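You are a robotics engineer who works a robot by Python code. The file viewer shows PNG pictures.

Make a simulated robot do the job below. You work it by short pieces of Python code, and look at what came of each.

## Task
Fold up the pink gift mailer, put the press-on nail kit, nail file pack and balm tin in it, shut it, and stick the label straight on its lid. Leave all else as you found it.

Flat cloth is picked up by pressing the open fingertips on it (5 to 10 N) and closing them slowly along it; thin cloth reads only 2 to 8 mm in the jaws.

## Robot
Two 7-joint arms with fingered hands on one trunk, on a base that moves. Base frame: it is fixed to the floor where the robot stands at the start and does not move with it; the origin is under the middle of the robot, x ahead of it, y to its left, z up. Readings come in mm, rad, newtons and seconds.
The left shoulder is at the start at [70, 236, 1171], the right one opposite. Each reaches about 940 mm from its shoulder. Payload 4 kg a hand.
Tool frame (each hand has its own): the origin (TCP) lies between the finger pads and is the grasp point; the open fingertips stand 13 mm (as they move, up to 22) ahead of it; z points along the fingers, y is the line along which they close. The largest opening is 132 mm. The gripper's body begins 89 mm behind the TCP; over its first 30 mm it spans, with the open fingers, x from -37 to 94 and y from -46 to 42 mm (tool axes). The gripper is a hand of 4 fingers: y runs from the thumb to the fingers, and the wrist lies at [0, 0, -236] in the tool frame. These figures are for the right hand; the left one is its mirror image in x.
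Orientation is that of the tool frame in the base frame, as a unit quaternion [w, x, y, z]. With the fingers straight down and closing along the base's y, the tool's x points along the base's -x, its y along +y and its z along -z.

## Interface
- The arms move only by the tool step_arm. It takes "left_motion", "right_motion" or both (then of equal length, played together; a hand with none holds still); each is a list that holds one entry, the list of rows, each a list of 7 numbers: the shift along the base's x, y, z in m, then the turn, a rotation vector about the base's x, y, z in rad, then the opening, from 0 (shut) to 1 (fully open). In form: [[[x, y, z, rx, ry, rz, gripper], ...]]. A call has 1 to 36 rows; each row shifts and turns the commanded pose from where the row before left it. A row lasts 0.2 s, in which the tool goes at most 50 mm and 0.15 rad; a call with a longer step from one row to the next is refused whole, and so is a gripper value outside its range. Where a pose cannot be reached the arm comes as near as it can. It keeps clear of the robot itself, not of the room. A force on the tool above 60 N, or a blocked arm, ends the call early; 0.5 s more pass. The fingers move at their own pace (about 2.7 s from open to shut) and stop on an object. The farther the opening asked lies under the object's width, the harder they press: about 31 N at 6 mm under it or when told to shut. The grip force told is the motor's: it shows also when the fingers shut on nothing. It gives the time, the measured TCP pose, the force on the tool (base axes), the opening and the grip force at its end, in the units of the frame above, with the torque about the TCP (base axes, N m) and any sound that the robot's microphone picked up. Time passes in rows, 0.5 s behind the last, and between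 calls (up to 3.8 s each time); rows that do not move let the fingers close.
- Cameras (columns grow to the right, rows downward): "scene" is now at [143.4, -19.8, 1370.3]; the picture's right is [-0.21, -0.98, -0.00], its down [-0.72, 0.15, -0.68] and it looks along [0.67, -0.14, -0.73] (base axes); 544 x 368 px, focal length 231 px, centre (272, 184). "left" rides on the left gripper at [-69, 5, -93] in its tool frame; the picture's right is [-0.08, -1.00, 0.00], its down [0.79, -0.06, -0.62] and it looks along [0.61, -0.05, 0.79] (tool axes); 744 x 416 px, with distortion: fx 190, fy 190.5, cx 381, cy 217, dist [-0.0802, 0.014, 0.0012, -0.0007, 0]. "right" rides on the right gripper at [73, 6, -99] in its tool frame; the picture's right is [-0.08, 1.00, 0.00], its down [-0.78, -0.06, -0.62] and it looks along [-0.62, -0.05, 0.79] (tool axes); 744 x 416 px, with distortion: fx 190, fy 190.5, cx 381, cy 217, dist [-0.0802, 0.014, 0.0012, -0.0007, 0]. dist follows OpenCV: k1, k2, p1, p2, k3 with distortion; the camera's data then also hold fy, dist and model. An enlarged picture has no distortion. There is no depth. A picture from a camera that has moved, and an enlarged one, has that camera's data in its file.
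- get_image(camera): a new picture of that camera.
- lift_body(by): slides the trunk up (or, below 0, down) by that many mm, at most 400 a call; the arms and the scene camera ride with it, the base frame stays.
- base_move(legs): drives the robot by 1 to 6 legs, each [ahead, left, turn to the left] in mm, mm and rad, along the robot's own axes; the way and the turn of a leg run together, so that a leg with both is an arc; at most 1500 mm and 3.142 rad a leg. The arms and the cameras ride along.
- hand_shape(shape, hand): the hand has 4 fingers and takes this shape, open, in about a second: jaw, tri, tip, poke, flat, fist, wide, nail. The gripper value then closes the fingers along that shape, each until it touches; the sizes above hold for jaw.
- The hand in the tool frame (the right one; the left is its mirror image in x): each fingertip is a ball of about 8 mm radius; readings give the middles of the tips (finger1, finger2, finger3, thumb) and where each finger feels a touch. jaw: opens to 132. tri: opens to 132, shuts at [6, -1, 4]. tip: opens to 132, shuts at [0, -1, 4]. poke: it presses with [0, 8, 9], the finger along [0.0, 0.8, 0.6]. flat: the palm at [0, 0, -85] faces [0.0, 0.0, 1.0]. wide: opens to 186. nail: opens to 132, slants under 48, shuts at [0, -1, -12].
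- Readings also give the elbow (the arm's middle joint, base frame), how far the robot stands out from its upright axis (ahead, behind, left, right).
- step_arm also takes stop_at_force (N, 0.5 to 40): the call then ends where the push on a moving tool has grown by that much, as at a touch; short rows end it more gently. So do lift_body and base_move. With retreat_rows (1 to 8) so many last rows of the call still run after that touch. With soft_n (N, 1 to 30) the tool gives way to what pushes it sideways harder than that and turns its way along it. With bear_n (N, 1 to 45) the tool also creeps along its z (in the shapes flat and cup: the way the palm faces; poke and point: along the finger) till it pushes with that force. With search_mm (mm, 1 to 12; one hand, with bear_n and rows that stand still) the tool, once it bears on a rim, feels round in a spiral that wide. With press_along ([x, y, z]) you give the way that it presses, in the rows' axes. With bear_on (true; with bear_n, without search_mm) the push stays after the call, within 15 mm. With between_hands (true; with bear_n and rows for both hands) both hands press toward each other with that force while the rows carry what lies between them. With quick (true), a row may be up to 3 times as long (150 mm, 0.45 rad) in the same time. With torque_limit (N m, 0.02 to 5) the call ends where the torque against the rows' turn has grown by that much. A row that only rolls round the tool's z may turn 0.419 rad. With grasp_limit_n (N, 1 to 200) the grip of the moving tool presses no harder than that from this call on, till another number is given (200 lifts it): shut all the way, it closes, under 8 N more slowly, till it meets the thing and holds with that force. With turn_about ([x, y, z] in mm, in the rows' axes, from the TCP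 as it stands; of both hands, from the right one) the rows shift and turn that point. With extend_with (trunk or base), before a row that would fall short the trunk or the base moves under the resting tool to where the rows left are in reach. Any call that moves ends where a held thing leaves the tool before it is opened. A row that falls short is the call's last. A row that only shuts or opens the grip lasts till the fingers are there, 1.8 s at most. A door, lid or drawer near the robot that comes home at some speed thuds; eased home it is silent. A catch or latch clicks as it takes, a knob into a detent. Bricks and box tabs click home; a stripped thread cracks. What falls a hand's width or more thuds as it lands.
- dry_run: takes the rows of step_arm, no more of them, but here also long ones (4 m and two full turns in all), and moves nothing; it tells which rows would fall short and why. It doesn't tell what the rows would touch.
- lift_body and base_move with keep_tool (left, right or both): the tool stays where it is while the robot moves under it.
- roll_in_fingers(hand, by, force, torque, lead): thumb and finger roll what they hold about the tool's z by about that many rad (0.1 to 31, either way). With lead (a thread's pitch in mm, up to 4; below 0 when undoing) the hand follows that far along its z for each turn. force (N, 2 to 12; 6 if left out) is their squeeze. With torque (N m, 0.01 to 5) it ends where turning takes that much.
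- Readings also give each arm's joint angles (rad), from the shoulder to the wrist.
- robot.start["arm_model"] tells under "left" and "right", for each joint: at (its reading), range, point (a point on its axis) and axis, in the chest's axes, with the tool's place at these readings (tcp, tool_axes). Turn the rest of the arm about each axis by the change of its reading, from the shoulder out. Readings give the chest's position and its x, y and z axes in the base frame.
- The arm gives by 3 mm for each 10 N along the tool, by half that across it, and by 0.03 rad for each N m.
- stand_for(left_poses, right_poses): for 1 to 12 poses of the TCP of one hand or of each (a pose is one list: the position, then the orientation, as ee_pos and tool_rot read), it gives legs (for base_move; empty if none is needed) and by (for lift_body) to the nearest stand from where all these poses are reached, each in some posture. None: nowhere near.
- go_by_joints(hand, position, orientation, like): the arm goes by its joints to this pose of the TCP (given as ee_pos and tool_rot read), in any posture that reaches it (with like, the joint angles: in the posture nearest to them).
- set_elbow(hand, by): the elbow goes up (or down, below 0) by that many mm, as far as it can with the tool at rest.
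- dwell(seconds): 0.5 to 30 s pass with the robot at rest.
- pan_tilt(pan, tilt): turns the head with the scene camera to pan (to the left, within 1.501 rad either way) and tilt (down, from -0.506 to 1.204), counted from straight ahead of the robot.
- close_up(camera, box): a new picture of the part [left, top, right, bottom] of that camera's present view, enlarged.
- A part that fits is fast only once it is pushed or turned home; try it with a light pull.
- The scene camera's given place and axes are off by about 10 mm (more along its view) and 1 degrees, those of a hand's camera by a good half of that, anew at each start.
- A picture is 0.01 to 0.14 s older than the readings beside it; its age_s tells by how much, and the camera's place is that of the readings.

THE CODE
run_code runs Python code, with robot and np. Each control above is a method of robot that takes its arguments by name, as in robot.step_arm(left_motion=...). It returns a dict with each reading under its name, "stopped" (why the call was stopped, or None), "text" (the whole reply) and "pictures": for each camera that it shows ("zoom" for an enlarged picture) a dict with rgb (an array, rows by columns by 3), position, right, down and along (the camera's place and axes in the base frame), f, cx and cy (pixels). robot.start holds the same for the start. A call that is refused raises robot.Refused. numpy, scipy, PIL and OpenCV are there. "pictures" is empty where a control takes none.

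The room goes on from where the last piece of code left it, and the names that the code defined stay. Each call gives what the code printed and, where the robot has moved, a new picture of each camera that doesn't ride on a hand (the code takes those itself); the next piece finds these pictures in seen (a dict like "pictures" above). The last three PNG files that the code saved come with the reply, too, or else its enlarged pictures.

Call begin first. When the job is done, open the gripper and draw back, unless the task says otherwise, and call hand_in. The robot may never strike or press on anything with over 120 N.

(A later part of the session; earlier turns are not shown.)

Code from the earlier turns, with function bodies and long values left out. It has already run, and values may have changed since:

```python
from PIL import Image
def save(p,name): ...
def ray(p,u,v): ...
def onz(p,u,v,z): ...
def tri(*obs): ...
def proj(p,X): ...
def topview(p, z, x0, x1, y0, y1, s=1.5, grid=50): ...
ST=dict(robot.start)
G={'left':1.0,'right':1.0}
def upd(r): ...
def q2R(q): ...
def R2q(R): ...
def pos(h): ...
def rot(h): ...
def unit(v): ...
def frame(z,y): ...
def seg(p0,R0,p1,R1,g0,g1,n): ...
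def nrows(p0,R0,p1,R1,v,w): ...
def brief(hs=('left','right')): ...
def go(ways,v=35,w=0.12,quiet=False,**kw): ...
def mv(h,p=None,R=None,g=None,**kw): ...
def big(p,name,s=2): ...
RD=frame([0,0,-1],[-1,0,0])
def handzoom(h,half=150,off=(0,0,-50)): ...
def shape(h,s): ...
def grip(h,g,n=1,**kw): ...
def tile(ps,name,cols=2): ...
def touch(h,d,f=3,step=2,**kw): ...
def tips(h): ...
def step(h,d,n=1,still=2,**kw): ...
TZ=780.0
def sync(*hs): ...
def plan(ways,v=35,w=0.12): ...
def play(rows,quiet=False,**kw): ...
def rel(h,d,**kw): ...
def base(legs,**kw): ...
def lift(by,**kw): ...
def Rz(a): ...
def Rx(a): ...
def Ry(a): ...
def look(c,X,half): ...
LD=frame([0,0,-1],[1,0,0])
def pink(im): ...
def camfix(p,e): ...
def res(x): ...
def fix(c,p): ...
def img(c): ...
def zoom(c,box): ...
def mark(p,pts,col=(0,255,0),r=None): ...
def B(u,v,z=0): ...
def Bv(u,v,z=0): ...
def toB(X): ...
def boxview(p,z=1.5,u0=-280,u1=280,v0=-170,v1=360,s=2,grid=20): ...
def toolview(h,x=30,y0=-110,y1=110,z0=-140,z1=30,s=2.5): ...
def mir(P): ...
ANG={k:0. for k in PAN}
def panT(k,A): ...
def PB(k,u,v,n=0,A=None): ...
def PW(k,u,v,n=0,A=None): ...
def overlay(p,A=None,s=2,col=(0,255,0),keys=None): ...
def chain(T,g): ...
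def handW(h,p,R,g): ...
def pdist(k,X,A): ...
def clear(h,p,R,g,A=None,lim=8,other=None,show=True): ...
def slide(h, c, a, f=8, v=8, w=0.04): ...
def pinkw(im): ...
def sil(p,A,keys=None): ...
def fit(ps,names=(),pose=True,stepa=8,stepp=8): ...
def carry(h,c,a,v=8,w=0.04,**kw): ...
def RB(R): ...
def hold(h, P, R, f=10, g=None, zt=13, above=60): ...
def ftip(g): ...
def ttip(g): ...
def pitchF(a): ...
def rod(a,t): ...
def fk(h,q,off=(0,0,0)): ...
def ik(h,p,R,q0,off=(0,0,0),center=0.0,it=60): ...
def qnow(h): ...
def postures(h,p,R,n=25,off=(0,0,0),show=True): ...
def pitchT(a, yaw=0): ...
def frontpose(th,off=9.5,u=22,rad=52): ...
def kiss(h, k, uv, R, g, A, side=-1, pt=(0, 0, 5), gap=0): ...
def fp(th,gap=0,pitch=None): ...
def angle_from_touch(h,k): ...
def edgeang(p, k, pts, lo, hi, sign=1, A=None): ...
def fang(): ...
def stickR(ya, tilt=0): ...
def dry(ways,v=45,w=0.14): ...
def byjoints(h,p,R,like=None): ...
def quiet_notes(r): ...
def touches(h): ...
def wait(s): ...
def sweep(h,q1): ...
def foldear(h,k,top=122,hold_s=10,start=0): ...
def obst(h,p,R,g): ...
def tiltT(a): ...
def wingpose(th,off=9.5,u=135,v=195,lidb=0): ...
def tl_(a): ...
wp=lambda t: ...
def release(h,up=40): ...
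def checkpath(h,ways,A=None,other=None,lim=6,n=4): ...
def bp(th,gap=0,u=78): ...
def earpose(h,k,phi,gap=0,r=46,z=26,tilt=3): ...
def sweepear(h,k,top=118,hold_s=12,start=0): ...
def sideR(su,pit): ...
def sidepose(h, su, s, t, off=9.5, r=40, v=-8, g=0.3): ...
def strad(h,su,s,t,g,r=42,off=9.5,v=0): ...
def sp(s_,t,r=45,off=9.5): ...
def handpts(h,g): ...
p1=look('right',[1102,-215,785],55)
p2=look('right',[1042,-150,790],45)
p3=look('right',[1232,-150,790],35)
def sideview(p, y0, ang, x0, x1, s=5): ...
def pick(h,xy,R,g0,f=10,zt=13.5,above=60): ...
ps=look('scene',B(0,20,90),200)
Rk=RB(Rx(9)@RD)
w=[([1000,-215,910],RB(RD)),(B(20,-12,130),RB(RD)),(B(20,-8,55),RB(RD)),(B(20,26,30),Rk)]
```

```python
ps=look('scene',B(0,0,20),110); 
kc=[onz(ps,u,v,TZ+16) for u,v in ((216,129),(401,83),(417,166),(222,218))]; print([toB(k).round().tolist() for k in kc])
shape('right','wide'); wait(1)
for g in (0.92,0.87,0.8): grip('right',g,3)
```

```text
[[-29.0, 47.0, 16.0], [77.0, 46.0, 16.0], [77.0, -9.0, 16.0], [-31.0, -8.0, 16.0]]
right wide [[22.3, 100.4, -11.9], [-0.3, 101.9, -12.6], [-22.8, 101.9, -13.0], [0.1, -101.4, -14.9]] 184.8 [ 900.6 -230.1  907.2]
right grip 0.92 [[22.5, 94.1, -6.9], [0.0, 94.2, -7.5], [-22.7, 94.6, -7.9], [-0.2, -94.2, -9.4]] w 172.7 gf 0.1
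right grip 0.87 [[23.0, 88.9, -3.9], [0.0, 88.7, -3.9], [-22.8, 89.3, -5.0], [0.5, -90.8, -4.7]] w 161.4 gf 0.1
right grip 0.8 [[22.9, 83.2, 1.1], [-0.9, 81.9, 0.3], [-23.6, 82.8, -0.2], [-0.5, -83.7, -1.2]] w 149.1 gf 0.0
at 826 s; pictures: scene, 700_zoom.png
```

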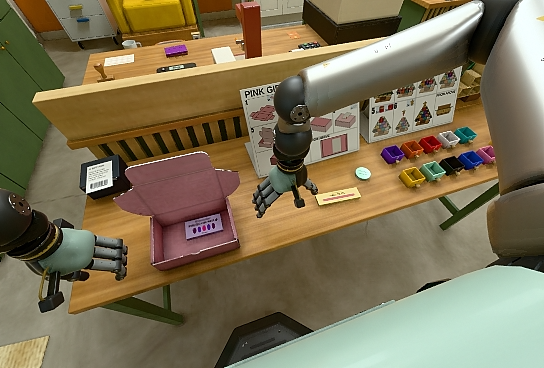

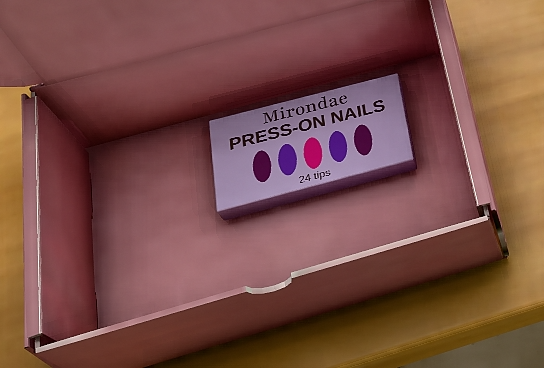

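```python
kc=[onz(ps,u,v,TZ+16) for u,v in ((209,120),(398,73),(416,158),(217,209))]; print([toB(k).round().tolist() for k in kc])
Rf=Rz(-5.6)@RD; grip('right',0.88,2); sync('right')
go({'right':[([1100.5,-204,860],Rf),([1100.5,-204,805],Rf)]},v=25,quiet=True); wait(0.5)
rel('right',np.array([1100.5,-204,805])-pos('right'),quiet=True)
touch('right',[0,0,-16.5],2.5); 
a=look('scene',pos('right'),90)
grip('right',0,3,grasp_limit_n=8); print(ST.get('right_touch')); brief(['right'])
rel('right',[0,0,50],v=8)
tile([a,look('scene',pos('right'),90),img('right')],'a.png')
```

```text
[[-33.0, 54.0, 16.0], [77.0, 53.0, 16.0], [77.0, -4.0, 16.0], [-33.0, -2.0, 16.0]]
right grip 0.88 [[23.4, 89.8, -5.3], [-0.1, 89.0, -5.3], [-23.2, 90.7, -5.2], [-0.1, -91.2, -5.8]] w 161.7 gf 0.1
  right p [1098.8 -203.4  788.8] z [-0.005 -0.007 -1.   ] y [-0.996  0.092  0.004] F [-0.3, 0.1, 0.9] w 161.8 gf 0.0
right grip 0 [[22.8, 81.6, 0.8], [0.1, 79.8, 2.0], [-23.7, 76.2, 4.5], [0.0, -86.9, -3.9]] w 146.1 gf 8.1
[None, [-0.4, 72.9, -1.7], [-23.4, 75.7, 9.7], [0.2, -77.7, -1.2]]
  right p [1098.9 -202.9  791. ] z [-0.006 -0.003 -1.   ] y [-0.996  0.092  0.006] F [0.9, 0.0, 3.4] w 146.1 gf 8.1
  right p [1099.  -203.2  840.6] z [-0.003 -0.003 -1.   ] y [-0.996  0.092  0.003] F [-0.2, 0.3, -1.3] w 139.3 gf 7.9
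at 837 s; pictures: scene, a.png
```

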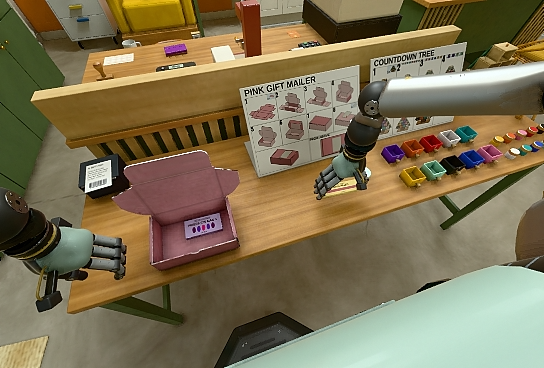

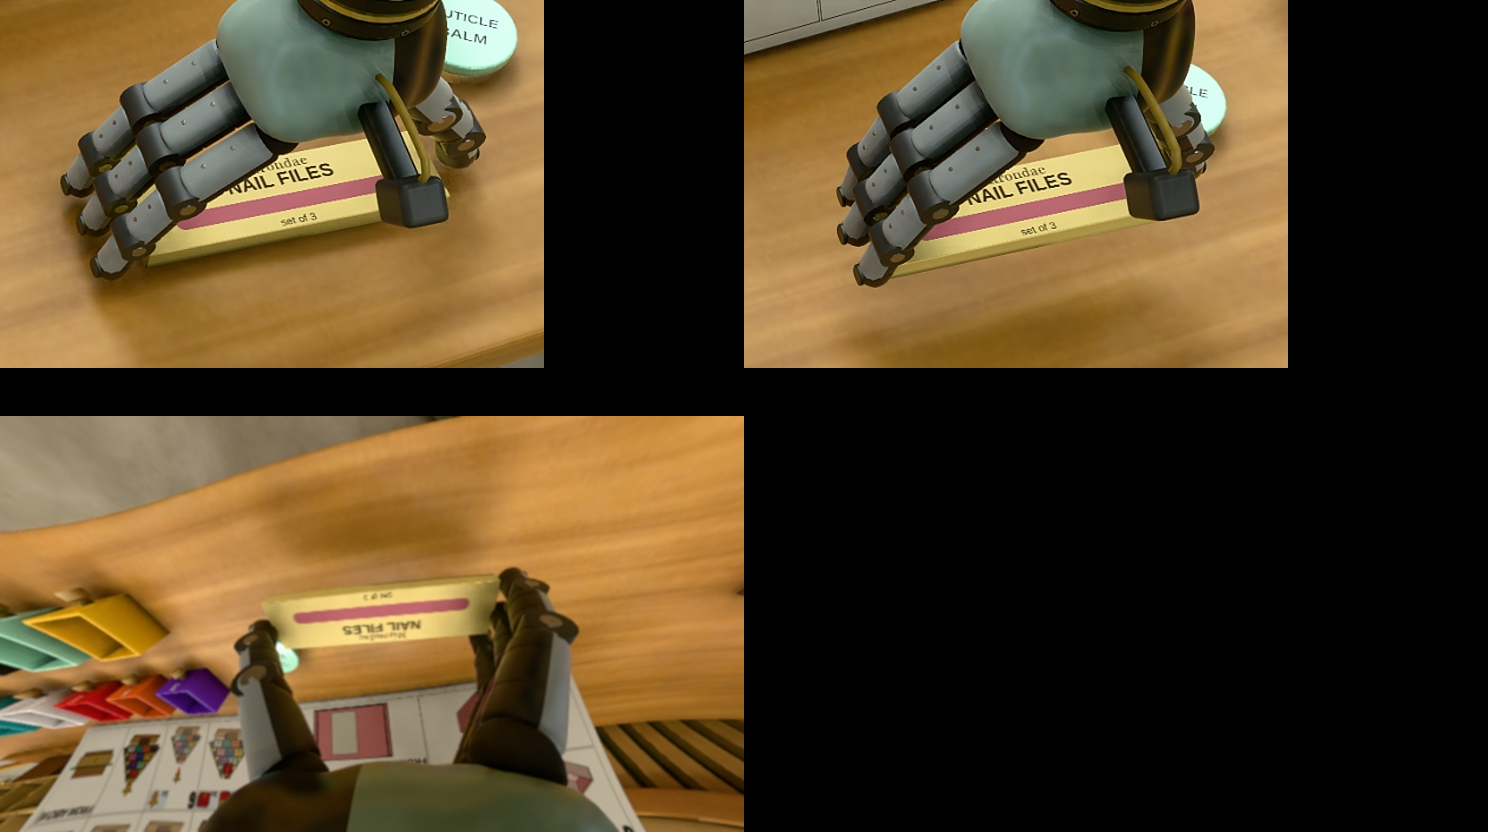

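```python
wait(0.5); print(ST['right_fingertips'],ST.get('right_touch'),ST['right_width'])
wait(2); print(ST['right_fingertips'],ST.get('right_touch'),ST['right_width'])
pr=look('right',pos('right'),75); ps=look('scene',pos('right'),75)
tile([pr,ps],'a.png')
```

```text
[[22.9, 79.1, 2.5], [-0.3, 79.0, 3.7], [-23.4, 70.9, 6.0], [-0.2, -84.4, -0.7]] [[22.6, 72.2, 0.0], [0.5, 72.5, 0.8], [-15.9, 71.2, 3.7], [0.5, -77.4, 0.4]] 139.3
[[23.1, 77.9, 2.7], [-0.3, 79.0, 3.7], [-23.9, 73.4, 5.7], [0.3, -84.3, -0.4]] [[23.4, 72.1, 0.0], [-0.4, 71.7, 0.8], [-15.2, 71.6, 2.0], [0.2, -77.8, -0.8]] 138.1
at 839 s; pictures: scene, a.png
```

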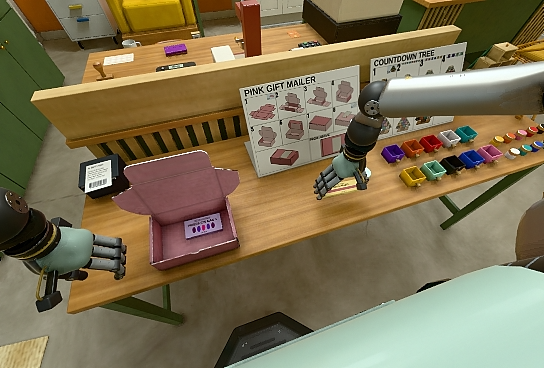

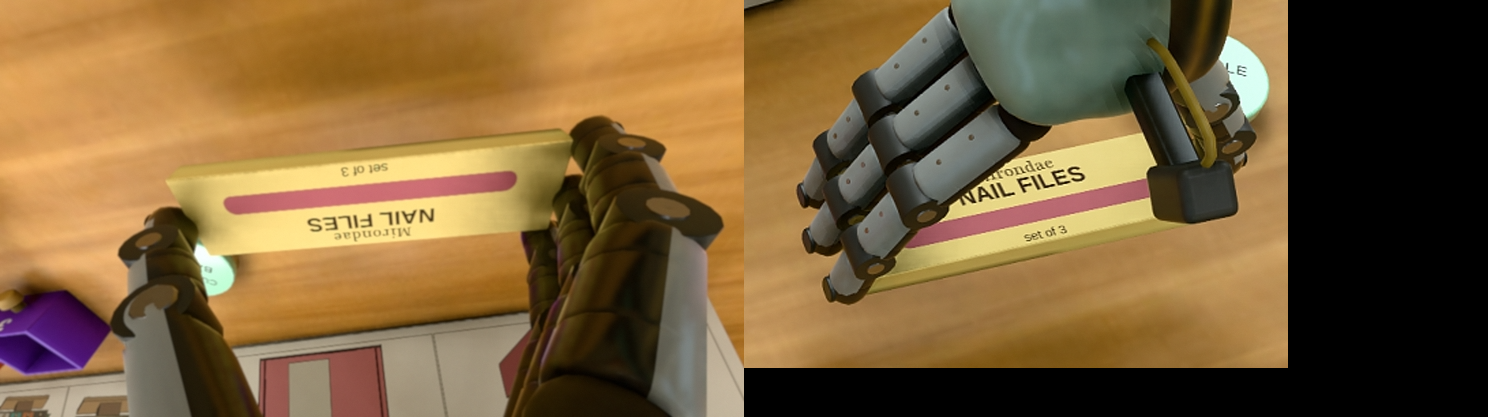

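```python
w=[([1060,-220,900],RB(RD)),(B(-2,-22,115),RB(RD)),(B(-2,-24,35),RB(RD))]
if dry({'right':w}):
    go({'right':w[:2]},v=18,quiet=True); print(ST.get('right_touch'))
    go({'right':w[2:]},v=10,quiet=True); rel('right',w[2][0]-pos('right'),quiet=True); print(toB(pos('right')))
    touch('right',[0,0,-26],2.0); print(toB(pos('right')))
    grip('right',0.86,3)
    rel('right',[0,0,105],v=12,quiet=True)
    mv('right',[950,-230,910],RD,quiet=True)
    ps=look('scene',B(0,0,20),110); tile([ps],'a.png',1)
```

```text
dry: 14 ['every row is in reach']
[[22.8, 70.9, 0.7], [-0.5, 70.4, 0.6], [-16.4, 69.1, 4.7], [-0.1, -78.2, -0.7]]
[ -0.799 -24.293  34.4  ]
  ! stopped in row 11 (right hand): the force on the tool changed by as much as was asked; the commanded pose now lies on the row's line, as far along as the tool got
  STOPPED
  right p [ 631. -228.  796.] z [-0.006  0.    -1.   ] y [-1.     0.023  0.006] F [1.5, 0.4, 1.1] w 138.8 gf 7.9
[  0.311 -24.772  16.   ]
right grip 0.86 [[23.2, 87.8, -2.9], [0.4, 88.3, -4.2], [-23.1, 88.6, -2.8], [0.1, -90.1, -4.4]] w 157.6 gf 0.0
at 859 s; pictures: scene, a.png
```

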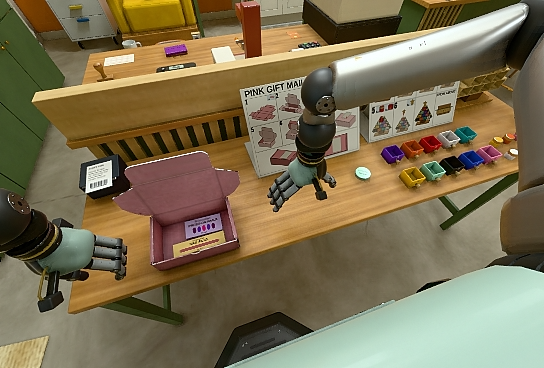

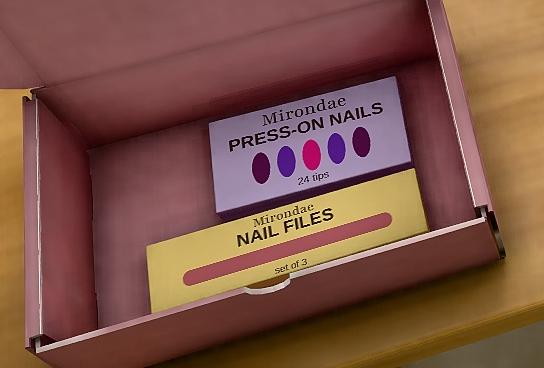

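```python
shape('right','jaw'); grip('right',0.6,3); sync('right')
w=[([1231,-200,880],RD),([1231,-145,800],RD)]
print(obst('right',*w[1],0.6))
if dry({'right':w}):
    pick('right',(1231,-145),RD,0.6,f=8,zt=15)
    rel('right',[0,-10,60],v=10); wait(1); print(ST['right_fingertips'],ST.get('right_touch'))
    tile([look('scene',pos('right'),80),img('right')],'a.png')
```

```text
right jaw [[22.5, 73.8, 4.3], [-0.1, 74.2, 5.3], [-22.9, 73.5, 5.0], [0.1, -76.0, 3.7]] 131.3 [ 949.7 -230.6  908.8]
right grip 0.6 [[23.6, 46.9, 4.5], [-0.3, 48.6, 5.8], [-23.4, 47.3, 4.5], [0.4, -48.9, 4.3]] w 78.8 gf 0.1
{'board': 66, 'disp': 744}
dry: 10 ['every row is in reach']
  ! stopped in row 8 (right hand): the force on the tool changed by as much as was asked; the commanded pose now lies on the row's line, as far along as the tool got
  STOPPED
right grip 0 [[24.0, 20.1, 6.0], [0.5, 31.8, 6.1], [-23.3, 23.9, 5.5], [0.1, -37.1, 4.0]] w 43.3 gf 4.5
[[17.7, 15.0, 7.3], None, None, [-1.3, -29.0, 4.6]]
  right p [1230.8 -147.6  795. ] z [ 0.003  0.003 -1.   ] y [-1.     0.    -0.003] F [-0.4, -0.4, 0.5] w 43.3 gf 4.5
  right p [1231.2 -157.   857.2] z [ 0.004  0.004 -1.   ] y [-1.     0.003 -0.004] F [-0.3, -0.5, 0.5] w 42.4 gf 7.5
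[[22.9, 18.4, 4.4], [-0.3, 31.4, 4.8], [-21.8, 21.9, 4.8], [0.3, -35.2, 3.2]] [[19.0, 14.9, 6.2], [-1.4, 23.9, 5.4], [-19.4, 18.2, 6.1], [-1.1, -29.0, 4.5]]
at 874 s; pictures: scene, a.png
```

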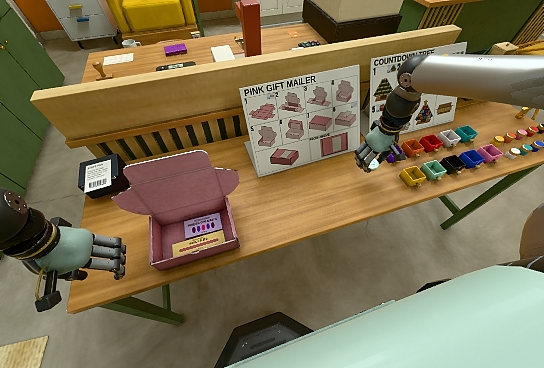

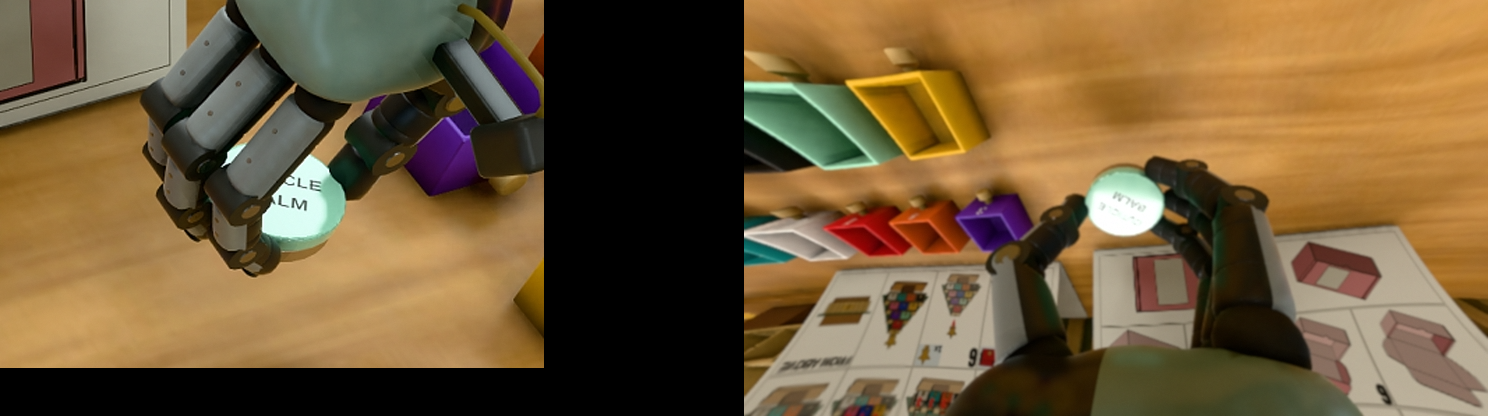

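```python
Rk=RB(Rx(5)@RD)
w=[([1180,-215,910],RB(RD)),(B(12,-15,130),RB(RD)),(B(12,-8,65),RB(RD)),(B(12,17,45),Rk)]
clear('right',B(12,17,31),Rk,0.55,lim=10)
if dry({'right':w}):
    go({'right':w[:2]},v=22,quiet=True); go({'right':w[2:]},v=10,quiet=True)
    touch('right',[0,0,-20],2.0); print(toB(pos('right')))
    grip('right',0.55,3)
    go({'right':[(pos('right')+Bv(0,-8,35),None),(B(12,-20,130),RB(RD))]},v=12,quiet=True)
    mv('right',[900,-260,920],RD,quiet=True)
    base([[0,100,0]]); upd(robot.pan_tilt(pan=0,tilt=0.9))
    ps=look('scene',B(0,20,100),200); fit([ps],['back','lid','wR','wL','tuck'])
    tile([look('scene',B(0,0,20),110),overlay(ps,s=1)],'a.png')
```

```text
clear right {'lid': ('box', 4)}
dry: 18 ['every row is in reach']
  ! stopped in row 9 (right hand): the force on the tool changed by as much as was asked; the commanded pose now lies on the row's line, as far along as the tool got
  STOPPED
  right p [ 642.4 -185.9  813.2] z [ 0.005  0.089 -0.996] y [-1.     0.027 -0.003] F [0.5, 1.5, 1.1] w 42.3 gf 7.8
[10.893 17.541 33.2  ]
right grip 0.55 [[23.7, 46.4, 4.7], [0.3, 44.4, 4.9], [-22.9, 44.3, 6.2], [0.1, -46.2, 4.2]] w 74.1 gf 0.0
base [627.3, -678.2, 1.571] None
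fit [ 632.063 -202.66 ] -0.74 {'back': 86.2, 'lid': 0.4, 'wR': 8.0, 'wL': -0.3, 'tuck': 0.5}
at 895 s; pictures: scene, a.png
```

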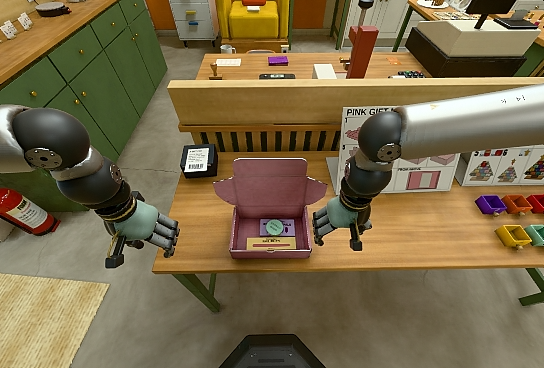

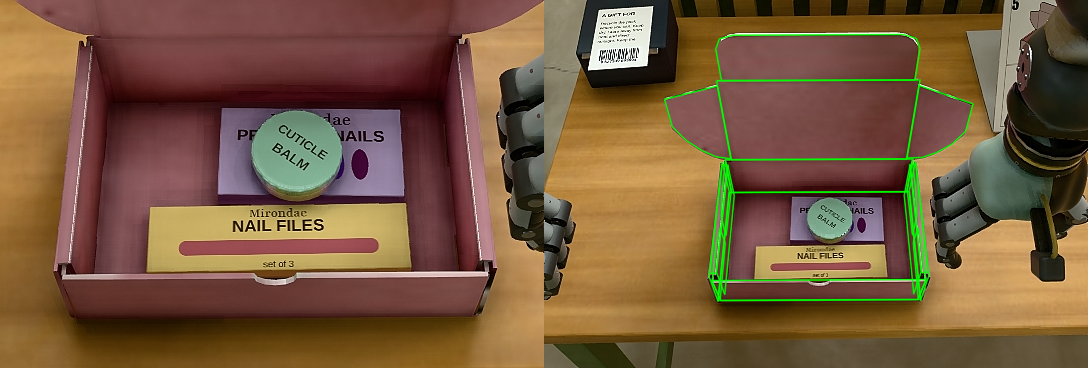

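```python
ps=look('scene',B(0,0,20),110)
print('kit',[toB(onz(ps,u,v,TZ+16)).round().tolist() for u,v in ((221,108),(400,110),(404,195))],'files',[toB(onz(ps,u,v,TZ+14)).round().tolist() for u,v in ((150,208),(408,204))])
def wingp(h,su,phi,gap=0,r=45,s_=222,tilt=0):
    k='wR' if su>0 else 'wL'
    a=np.interp(phi,[0,100],[72,112]); y=np.array([su*np.sin(np.radians(a)),np.cos(np.radians(a))]); R=stickR(np.degrees(np.arctan2(y[1],y[0])),tilt)
    return kiss(h,k,(su*(103+r),s_),R,1.0,{k:phi},pt=ttip(1.0),gap=gap)
oth=(B(15,13,14),RB(LD),1.0)
clear('left',*oth,{'wR':118},lim=15)
for t in (8,30,60,90,118):
    Q=wingp('right',1,t); print(t,obst('right',*Q),clear('right',*Q,{'wR':t},other=oth,lim=12,show=False))
sync()
wl=[(B(-60,-30,130),RB(LD),1.0),(B(15,-10,120),RB(LD),1.0),(B(15,-5,45),RB(LD),1.0),(B(15,13,24),RB(LD),1.0)]
checkpath('left',wl); dry({'left':wl})
e0=wingp('right',1,8,14)
w=[([900,-280,950],stickR(-90),0.8),([930,-230,950],stickR(0),1.0),(e0[0]+[45,0,10],e0[1],1.0),e0]
checkpath('right',w,other=oth); dry({'right':w+[wingp('right',1,t) for t in (40,80,118)]})
```

```text
kit [[-33.0, 53.0, 16.0], [77.0, 51.0, 16.0], [75.0, -5.0, 16.0]] files [[-73.0, -12.0, 14.0], [78.0, -10.0, 14.0]]
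   clear left {'base': ('f1_tip', -1), 'lid': ('box', -4), 'eFR': ('f1_tip', 12), 'eBR': ('f3_tip', 12), 'sR': ('f1_tip', 15), 'iR': ('f1_tip', 8), 'table': ('f1_tip', 0)}
8 {'board': 83, 'disp': 379} {'wR': ('th_tip', 0)}
30 {'board': 117, 'disp': 383} {'wR': ('th_tip', 0)}
60 {'board': 156, 'disp': 380} {'wR': ('th_tip', 0)}
90 {'board': 183, 'disp': 367} {'wR': ('th_tip', 0)}
118 {'board': 190, 'disp': 348} {'wR': ('th_tip', 0)}
  path left {'lid': (3, 'box', -4)}
dry: 11 ['every row is in reach']
  path right {}
dry: 35 ['every row is in reach']
at 895 s; pictures: scene, 767_zoom.png
```

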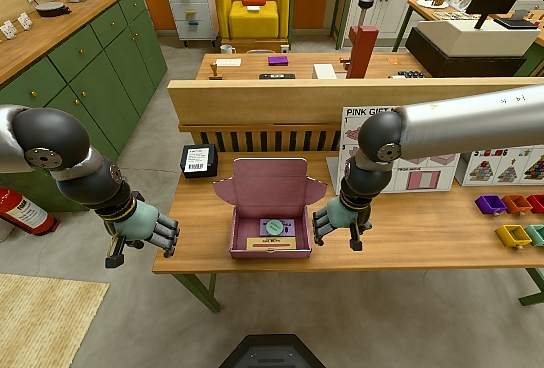

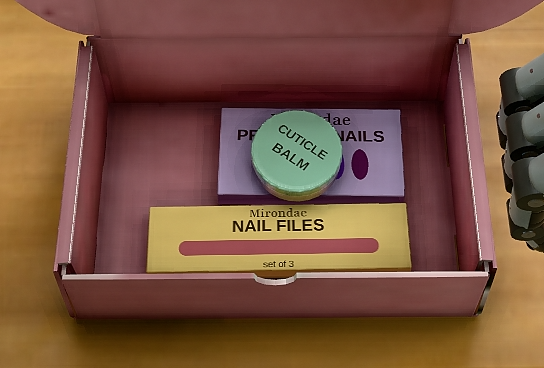

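```python
wl=[(B(-60,-30,130),RB(LD),1.0),(B(17,-10,120),RB(LD),1.0),(B(17,-5,45),RB(LD),1.0),(B(17,12,36),RB(LD),1.0)]
go({'left':wl[:2]},quiet=True); go({'left':wl[2:]},v=12,quiet=True); rel('left',wl[-1][0]-pos('left'),quiet=True)
touch('left',[0,0,-26],3,quiet=True); print(toB(pos('left')))
play({'left':[[0,0,0,0,0,0,1.0]]*4},bear_n=22,bear_on=True,press_along=[0,0,-1]); touches('left')
go({'right':w[:2]},quiet=True); go({'right':w[2:]},v=15,quiet=True)
def sweepwing(h,su,top=118,start=8):
    for t in np.linspace(start,top,5)[1:]:
        go({h:[wingp(h,su,x) for x in (t-20,t-10,t)]},v=4,w=0.06,quiet=True); touches(h); print('   F',ST[h+'_force'])
sweepwing('right',1)
ps=look('scene',B(40,40,130),140); pr=img('right')
tile([overlay(ps,{'wR':118},s=1.4),overlay(pr,{'wR':118},s=1)],'a.png')
```

```text
! stopped in row 12 (left hand): the force on the tool changed by as much as was asked; the commanded pose now lies on the row's line, as far along as the tool got
  STOPPED
[18.968 13.305 16.7  ]
  left p [ 652.2 -189.8  793.6] z [ 0.006 -0.003 -1.   ] y [ 1.    -0.011  0.006] F [-1.8, -3.3, 20.4] w 131.6 gf 0.0
  touch left [[94.0, -10.0, 4.0], [94.0, 14.0, 4.0], [95.0, 36.0, 3.0], [-57.0, 13.0, 3.0]]
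  touch right [None, None, None, [137.0, 52.0, 150.0]]
   F [0.3, 0.2, -1.6]
  touch right [None, None, None, [124.0, 38.0, 149.0]]
   F [3.6, 0.7, -0.1]
  touch right [None, None, None, [101.0, 30.0, 159.0]]
   F [2.5, 1.1, -0.1]
  touch right [None, None, None, [84.0, 42.0, 150.0]]
   F [2.3, 0.0, -0.1]
at 925 s; pictures: scene, a.png
```

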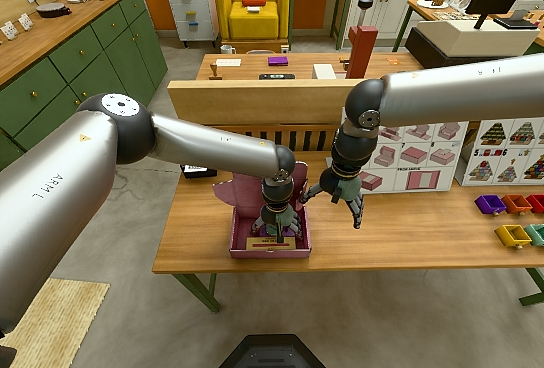

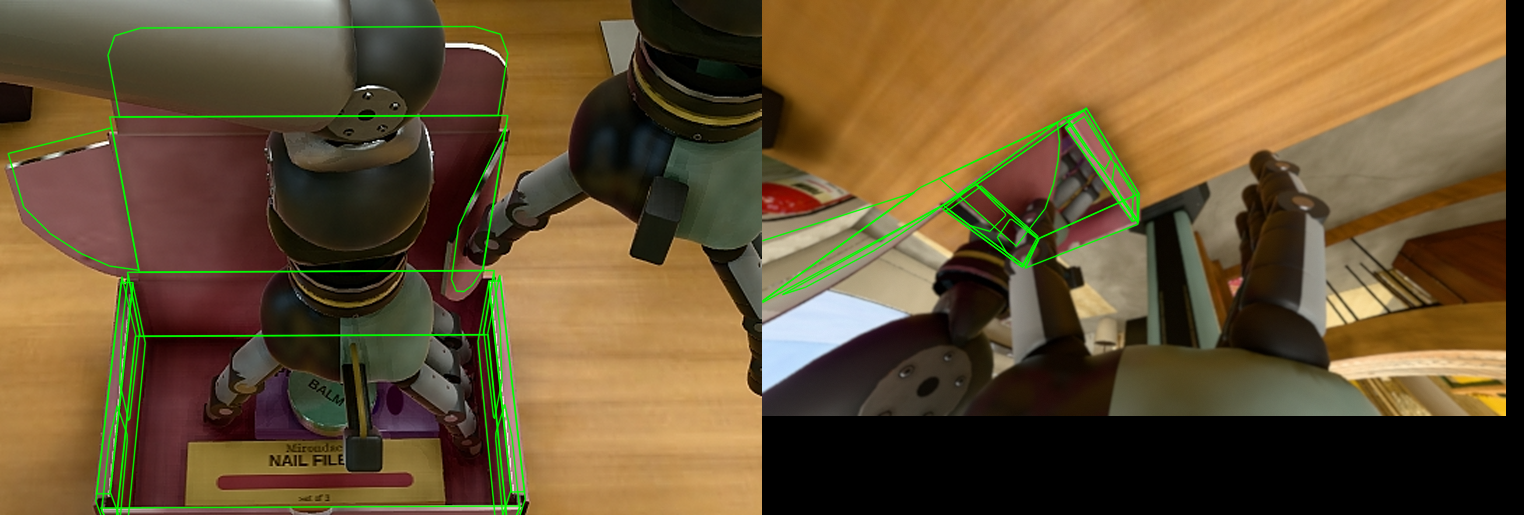

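```python
wait(6)
go({'right':[wingp('right',1,100),wingp('right',1,80,10)]},v=6,quiet=True); rel('right',[70,-30,0],quiet=True)
sync('left'); go({'left':[(pos('left')+[0,-8,30],None),(B(17,-12,125),None)]},v=12,quiet=True)
go({'left':[(B(-150,-70,160),None),([370,-290,950],None)]},quiet=True); wait(0.5); sync()
ANG.update(wR=96)
ps=look('scene',B(0,40,130),170); fit([ps],['lid','tuck'])
tile([overlay(ps,s=1.4),overlay(look('scene',B(95,40,140),60),s=1.4)],'a.png')
```

```text
off target left [-1.807 -1.223 -8.8  ] 0.008
  off target left [-3.1  0.  -8.9] 0.007
fit [ 632.492 -204.429] -0.15 {'lid': 1.9, 'tuck': 2.9}
at 940 s; pictures: scene, a.png
```

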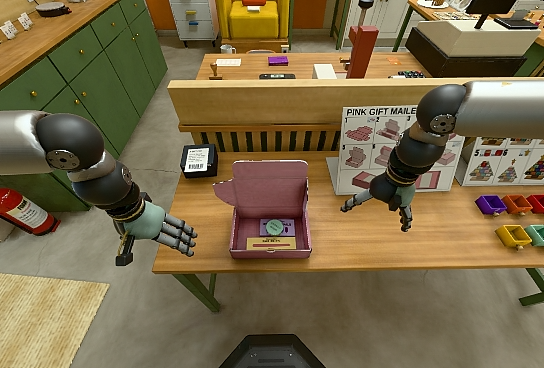

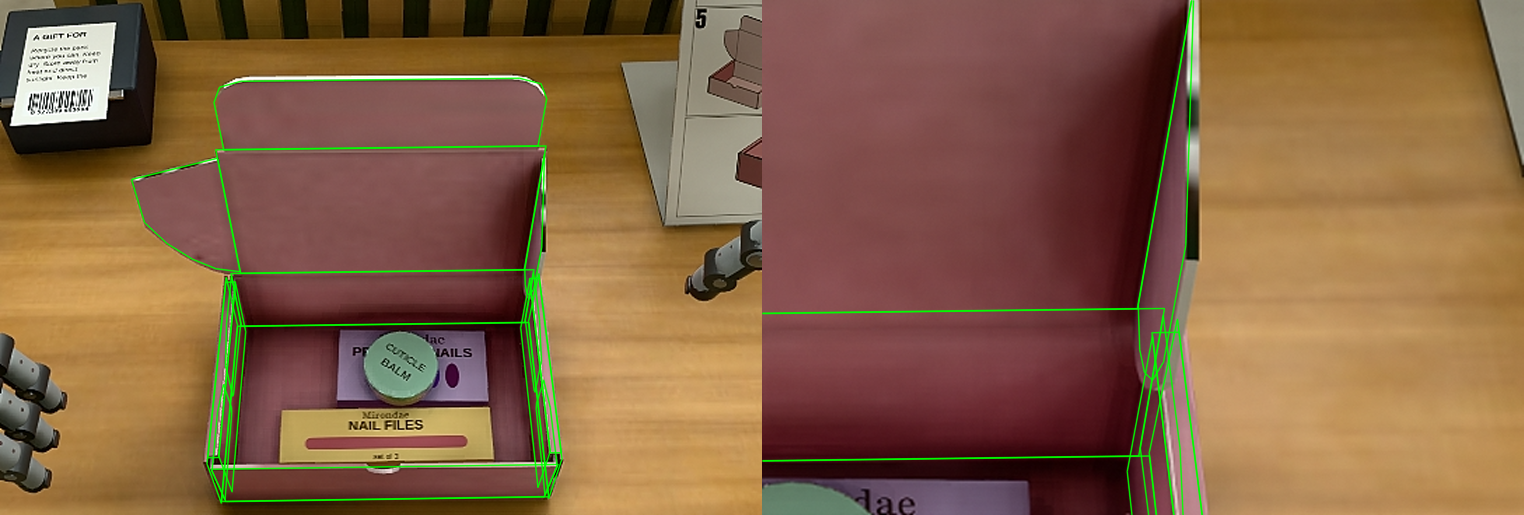

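```python
ANG.update(wR=94,back=86.5,lid=2,tuck=0)
wr=[([900,-290,950],stickR(-90),1.0),([800,-300,940],RB(RD),1.0),(B(15,-18,120),RB(RD),1.0),(B(15,-12,45),RB(RD),1.0),(B(15,21,36),RB(RD),1.0)]
o=checkpath('right',wr)
oth=(B(15,21,14),RB(RD),1.0)
e0=wingp('left',-1,0,14)
w=[([350,-300,950],stickR(-90),1.0),([330,-240,950],stickR(180),1.0),(e0[0]+[-45,0,10],e0[1],1.0),e0]
o2=checkpath('left',w,other=oth)
if dry({'right':wr}) and dry({'left':w+[wingp('left',-1,t) for t in (40,80,118)]}) and not o2:
    go({'right':wr[:3]},quiet=True); go({'right':wr[3:]},v=12,quiet=True); rel('right',wr[-1][0]-pos('right'),quiet=True)
    touch('right',[0,0,-26],3,quiet=True); print(toB(pos('right')))
    play({'right':[[0,0,0,0,0,0,1.0]]*4},bear_n=25,bear_on=True,press_along=[0,0,-1]); touches('right')
    go({'left':w[:2]},quiet=True); go({'left':w[2:]},v=15,quiet=True)
    sweepwing('left',-1,top=119,start=0)
    ps=look('scene',B(-40,40,130),140)
    tile([overlay(ps,{'wL':119},s=1.4)],'a.png',1)
```

```text
path right {'iR': (3, 'th_tip', 6), 'lid': (4, 'box', -14)}
  path left {}
dry: 29 ['every row is in reach']
dry: 35 ['every row is in reach']
  ! stopped in row 7 (right hand): the force on the tool changed by as much as was asked; the commanded pose now lies on the row's line, as far along as the tool got
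  STOPPED
[13.457 19.864 25.2  ]
  right p [ 647.5 -182.4  794.9] z [-0.003  0.    -1.   ] y [-1.     0.001  0.003] F [0.9, -0.6, 12.8] w 131.5 gf 0.0
  touch right [[-60.0, -1.0, 4.0], [-59.0, 22.0, 4.0], [-59.0, 45.0, 4.0], [93.0, 22.0, 4.0]]
  touch left [None, None, None, [-139.0, 54.0, 148.0]]
   F [0.4, 2.4, -0.9]
  touch left [None, None, None, [-122.0, 36.0, 147.0]]
   F [-2.3, 0.1, 0.3]
  touch left [None, None, None, [-102.0, 26.0, 151.0]]
   F [-2.9, 0.6, 0.4]
  touch left [None, None, None, [-83.0, 39.0, 151.0]]
   F [-2.3, -0.1, -0.3]
at 976 s; pictures: scene, a.png
```

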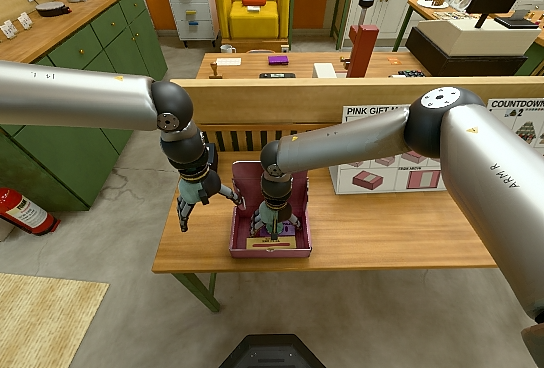

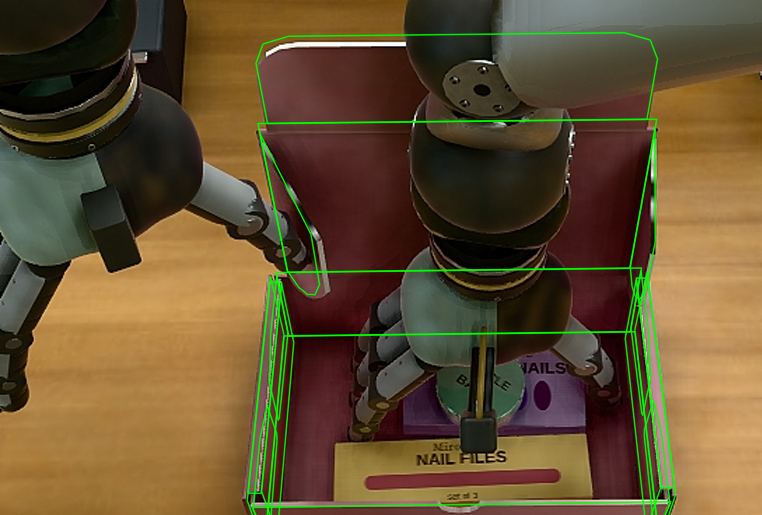

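```python
wait(5)
go({'left':[wingp('left',-1,100),wingp('left',-1,80,10)]},v=6,quiet=True); rel('left',[-70,-30,0],quiet=True)
sync('right'); go({'right':[(pos('right')+[0,-8,30],None),(B(15,-14,50),None),(B(15,-20,130),None)]},v=12,quiet=True)
go({'right':[(B(170,-80,160),None),([900,-290,950],None)]},quiet=True); wait(0.5); sync()
ANG.update(wL=95)
ps=look('scene',B(0,40,130),170); fit([ps,img('left')],['lid','tuck'])
tile([overlay(ps,s=1.4),overlay(look('scene',B(-95,40,140),60),s=1.4)],'a.png')
```

```text
off target right [ 2.359 -2.833 -9.6  ] 0.012
  off target right [ 1.5 -1.1 -9.5] 0.012
fit [ 632.048 -204.47 ] 0.38 {'lid': 3.1, 'tuck': -2.6}
at 990 s; pictures: scene, a.png
```

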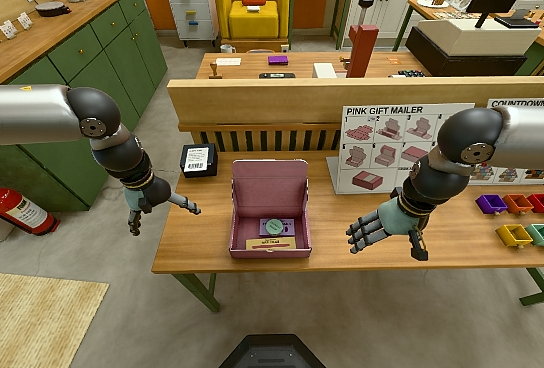

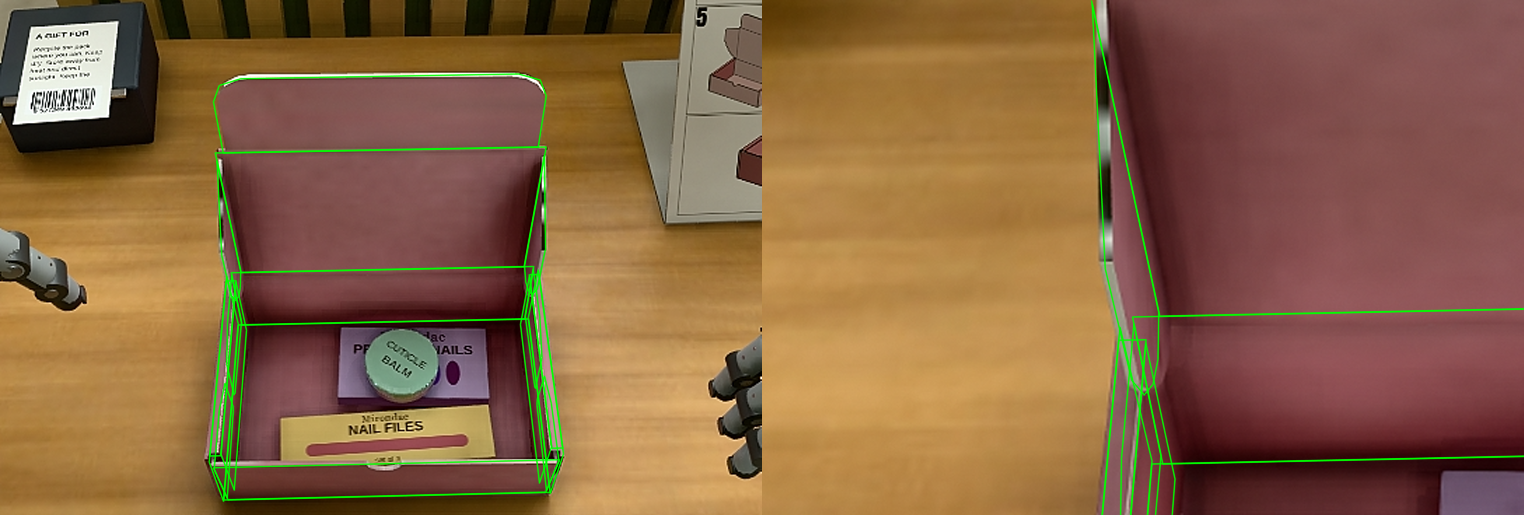

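```python
go({'left':[([380,-300,950],stickR(-90),0.5),(B(-80,-50,150),RB(LD),0.03),(B(-45,-30,110),RB(LD),0.03)]},quiet=True); grip('left',0.03,2)
pl=look('left',B(0,-30,10),110)
Image.fromarray(boxview(pl,14,-120,120,-80,70,3.5,10)).save('a.png')
```

```text
left grip 0.03 [[-22.3, 9.7, 4.9], [0.5, 10.0, 4.7], [22.9, 10.3, 5.2], [0.1, -10.6, 3.3]] w 4.4 gf 0.1
at 997 s; pictures: scene, a.png
```

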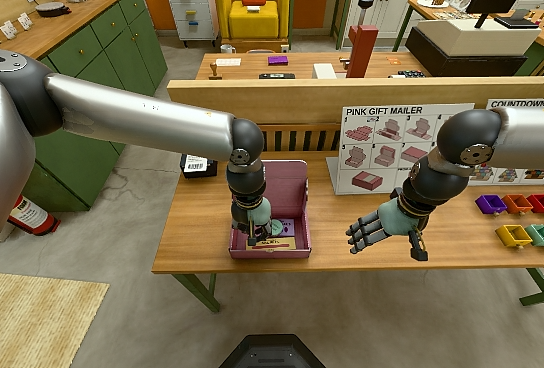

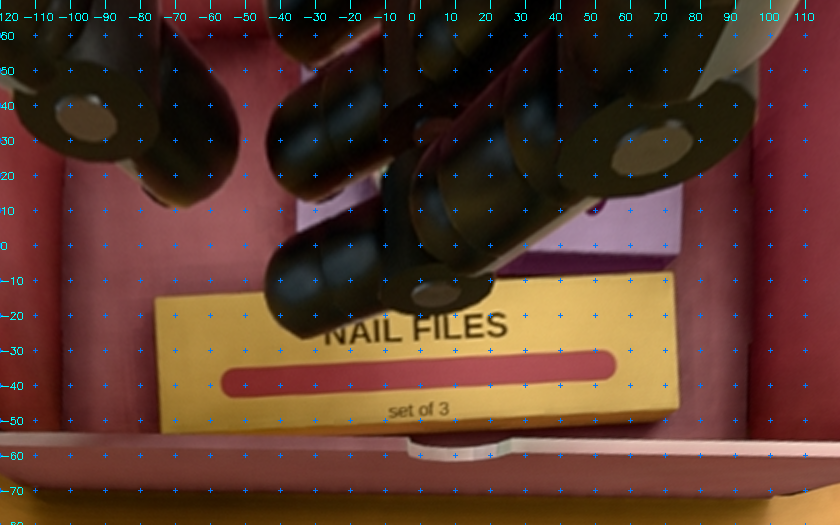

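```python
ANG.update(lid=2.5,tuck=0,front=86)
def tuckp(phi,g,psi=45,u=20,r=34,back=0,A=None):
    A={**ANG,**(A or {}),'tuck':phi}; Rk,t=panT('tuck',A); Rk=RB(Rk); eu,er,n=Rk.T
    R=frame(-(np.cos(np.radians(psi))*er+np.sin(np.radians(psi))*eu),-n)
    return PW('tuck',u,271+r,0,A)-R@np.array([0,-1,5+back]),R,g
RA=RB(Rx(4)@Ry(-28)@frame([0,0,-1],[0,-1,0])); print(RA[:,2])
PA=PW('front',-30,-69-42)-RA@np.array([0,-1,5]); oth=(PA,RA,0.0)
clear('left',PA,RA,0.25,lim=10)
for t in (0,30,60,88):
    Q=tuckp(t,0.0); print(t,obst('right',*Q),clear('right',*Q,{'tuck':t},other=oth,lim=12,show=False))
wl=[(B(-70,-70,130),RB(Rz(-90)@LD),0.3),(PA-RA[:,2]*60,RA,0.3),(PA,RA,0.3)]
checkpath('left',wl); dry({'left':wl})
Q=tuckp(0,0.35,back=75)
wr=[([880,-250,1030],RB(RD),0.35),([820,-170,1080],RB(Rz(-60)@Ry(0)@RD),0.35),Q,tuckp(0,0.35)]
checkpath('right',wr,other=oth); dry({'right':wr+[tuckp(t,0.35) for t in (30,60,88)]})
for t in (0,45,88): print(t); postures('right',*tuckp(t,0)[:2])
```

```text
[ 0.469  0.065 -0.881]
   clear left {}
0 {'board': 209, 'disp': 297} {'lid': ('f3_tip', 11), 'tuck': ('th_tip', -1)}
30 {'board': 241, 'disp': 308} {'lid': ('f3_tip', 11), 'tuck': ('th_tip', -1)}
60 {'board': 255, 'disp': 312} {'lid': ('f3_tip', 11), 'tuck': ('th_tip', -1)}
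88 {'board': 247, 'disp': 305} {'lid': ('f3_tip', 11), 'tuck': ('th_tip', -1)}
  path left {}
dry: 18 ['every row is in reach']
  path right {}
dry: 32 ['every row is in reach']
0
   q [ 1.3   0.72 -1.26  1.68 -1.09  0.29  2.55] margin 0.38 elbow [1069. -334. 1215.]
45
   q [ 0.48  0.77 -0.6   2.19 -0.87 -0.42  1.82] margin 0.33 elbow [1091. -463. 1061.]
   q [ 0.9   0.98 -1.18  2.2  -0.52 -0.35  1.95] margin 0.31 elbow [1136. -429. 1157.]
   q [-1.14  2.44  0.53  2.21  0.28 -0.33  2.24] margin 0.01 elbow [1075. -346. 1373.]
88
   q [-0.24  0.25 -0.14  2.11 -0.59 -0.14  0.36] margin 0.41 elbow [ 945. -656.  947.]
   q [ 0.47  0.94 -1.33  2.11  0.44 -0.11  0.75] margin 0.40 elbow [1125. -497. 1080.]
   q [-0.1   0.62 -0.51  2.12 -0.14 -0.09  0.52] margin 0.39 elbow [1053. -609.  990.]
at 997 s; pictures: scene
```

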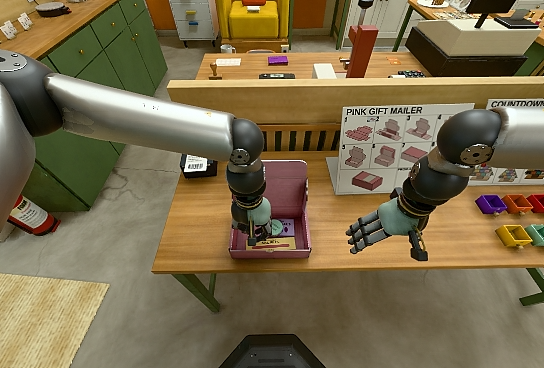

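```python
go({'left':wl[:2]},quiet=True); grip('left',0.3,2); go({'left':wl[2:]},v=12,quiet=True)
grip('left',0,2,grasp_limit_n=200); touches('left')
step('left',[0,0,-3],n=3,still=3)
go({'right':wr[:3]},quiet=True); go({'right':wr[3:]},v=12,quiet=True); touches('right')
ps=look('scene',B(0,40,170),150); pr=img('right')
tile([overlay(ps,s=1.4),overlay(pr,s=1)],'a.png')
```

```text
left grip 0.3 [[-23.0, 27.7, 5.5], [0.5, 27.6, 4.6], [23.5, 28.0, 6.1], [0.2, -28.3, 3.6]] w 38.8 gf 0.0
left grip 0 [[-23.2, 2.3, 4.5], [-0.9, 3.2, 3.6], [23.0, 3.5, 5.3], [-0.2, -12.1, 3.3]] w 1.4 gf 30.8
  touch left [[-52.0, -72.0, 33.0], [-31.0, -73.0, 44.0], [-11.0, -73.0, 54.0], [-32.0, -70.0, 45.0]]
  left p [ 597.4 -280.3  827.2] z [ 0.47   0.06  -0.881] y [ 0.    -0.998 -0.068] F [-0.5, -1.4, 7.1] w 1.5 gf 30.5
  touch right None
at 1013 s; pictures: scene, a.png
```

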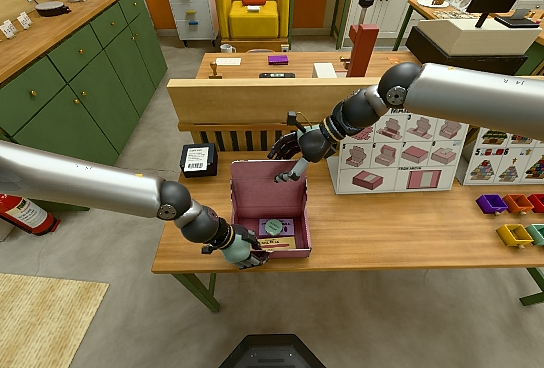

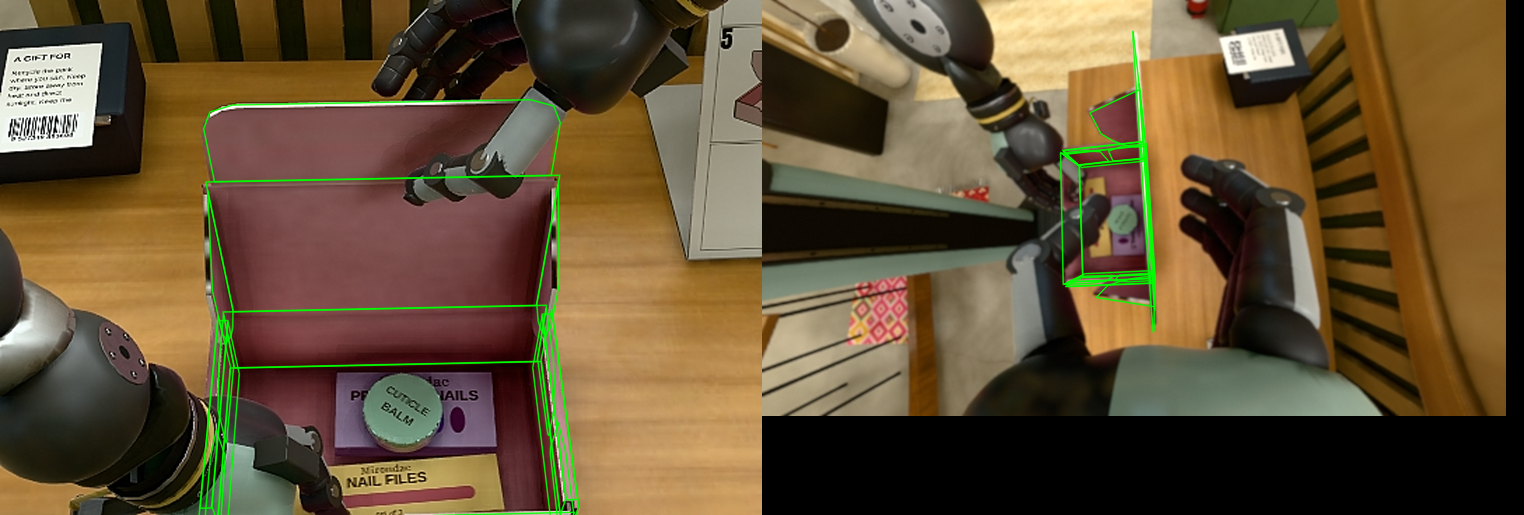

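```python
grip('right',0,3,grasp_limit_n=200); touches('right')
for ts in ((8,16,24),(31,38,45)):
    go({'right':[tuckp(t,0.0) for t in ts]},v=4,w=0.05); touches('right'); print(ST['right_ft_torque'],ST['left_force'])
ps=look('scene',B(0,40,170),150); pl=img('left')
tile([overlay(ps,{'tuck':45},s=1.4),overlay(img('right'),{'tuck':45},s=1)],'a.png')
```

```text
right grip 0 [[23.5, 5.9, 5.0], [0.3, 6.0, 4.7], [-23.7, 5.0, 4.0], [-0.3, -8.9, 2.9]] w 0.1 gf 30.6
  touch right [[3.0, 78.0, 253.0], [19.0, 76.0, 237.0], [36.0, 77.0, 221.0], [20.0, 74.0, 238.0]]
  right p [ 656.2 -143.  1020. ] z [-0.707  0.272 -0.653] y [-0.     0.923  0.384] F [-1.4, -0.8, 1.7] w 0.1 gf 31.2
  touch right [[4.0, 58.0, 253.0], [20.0, 62.0, 238.0], [38.0, 65.0, 222.0], [23.0, 60.0, 236.0]]
[-0.2, 0.16, -0.16] [-0.2, 0.2, 6.3]
  right p [ 655.5 -155.7 1014.1] z [-0.709  0.488 -0.509] y [0.005 0.725 0.688] F [-3.2, -1.6, 7.4] w 0.1 gf 31.9
  touch right [[3.0, 42.0, 248.0], [20.0, 51.0, 233.0], [37.0, 59.0, 219.0], [22.0, 49.0, 230.0]]
[-0.19, 0.16, -0.18] [-0.3, 1.0, 5.3]
at 1020 s; pictures: scene, a.png
```

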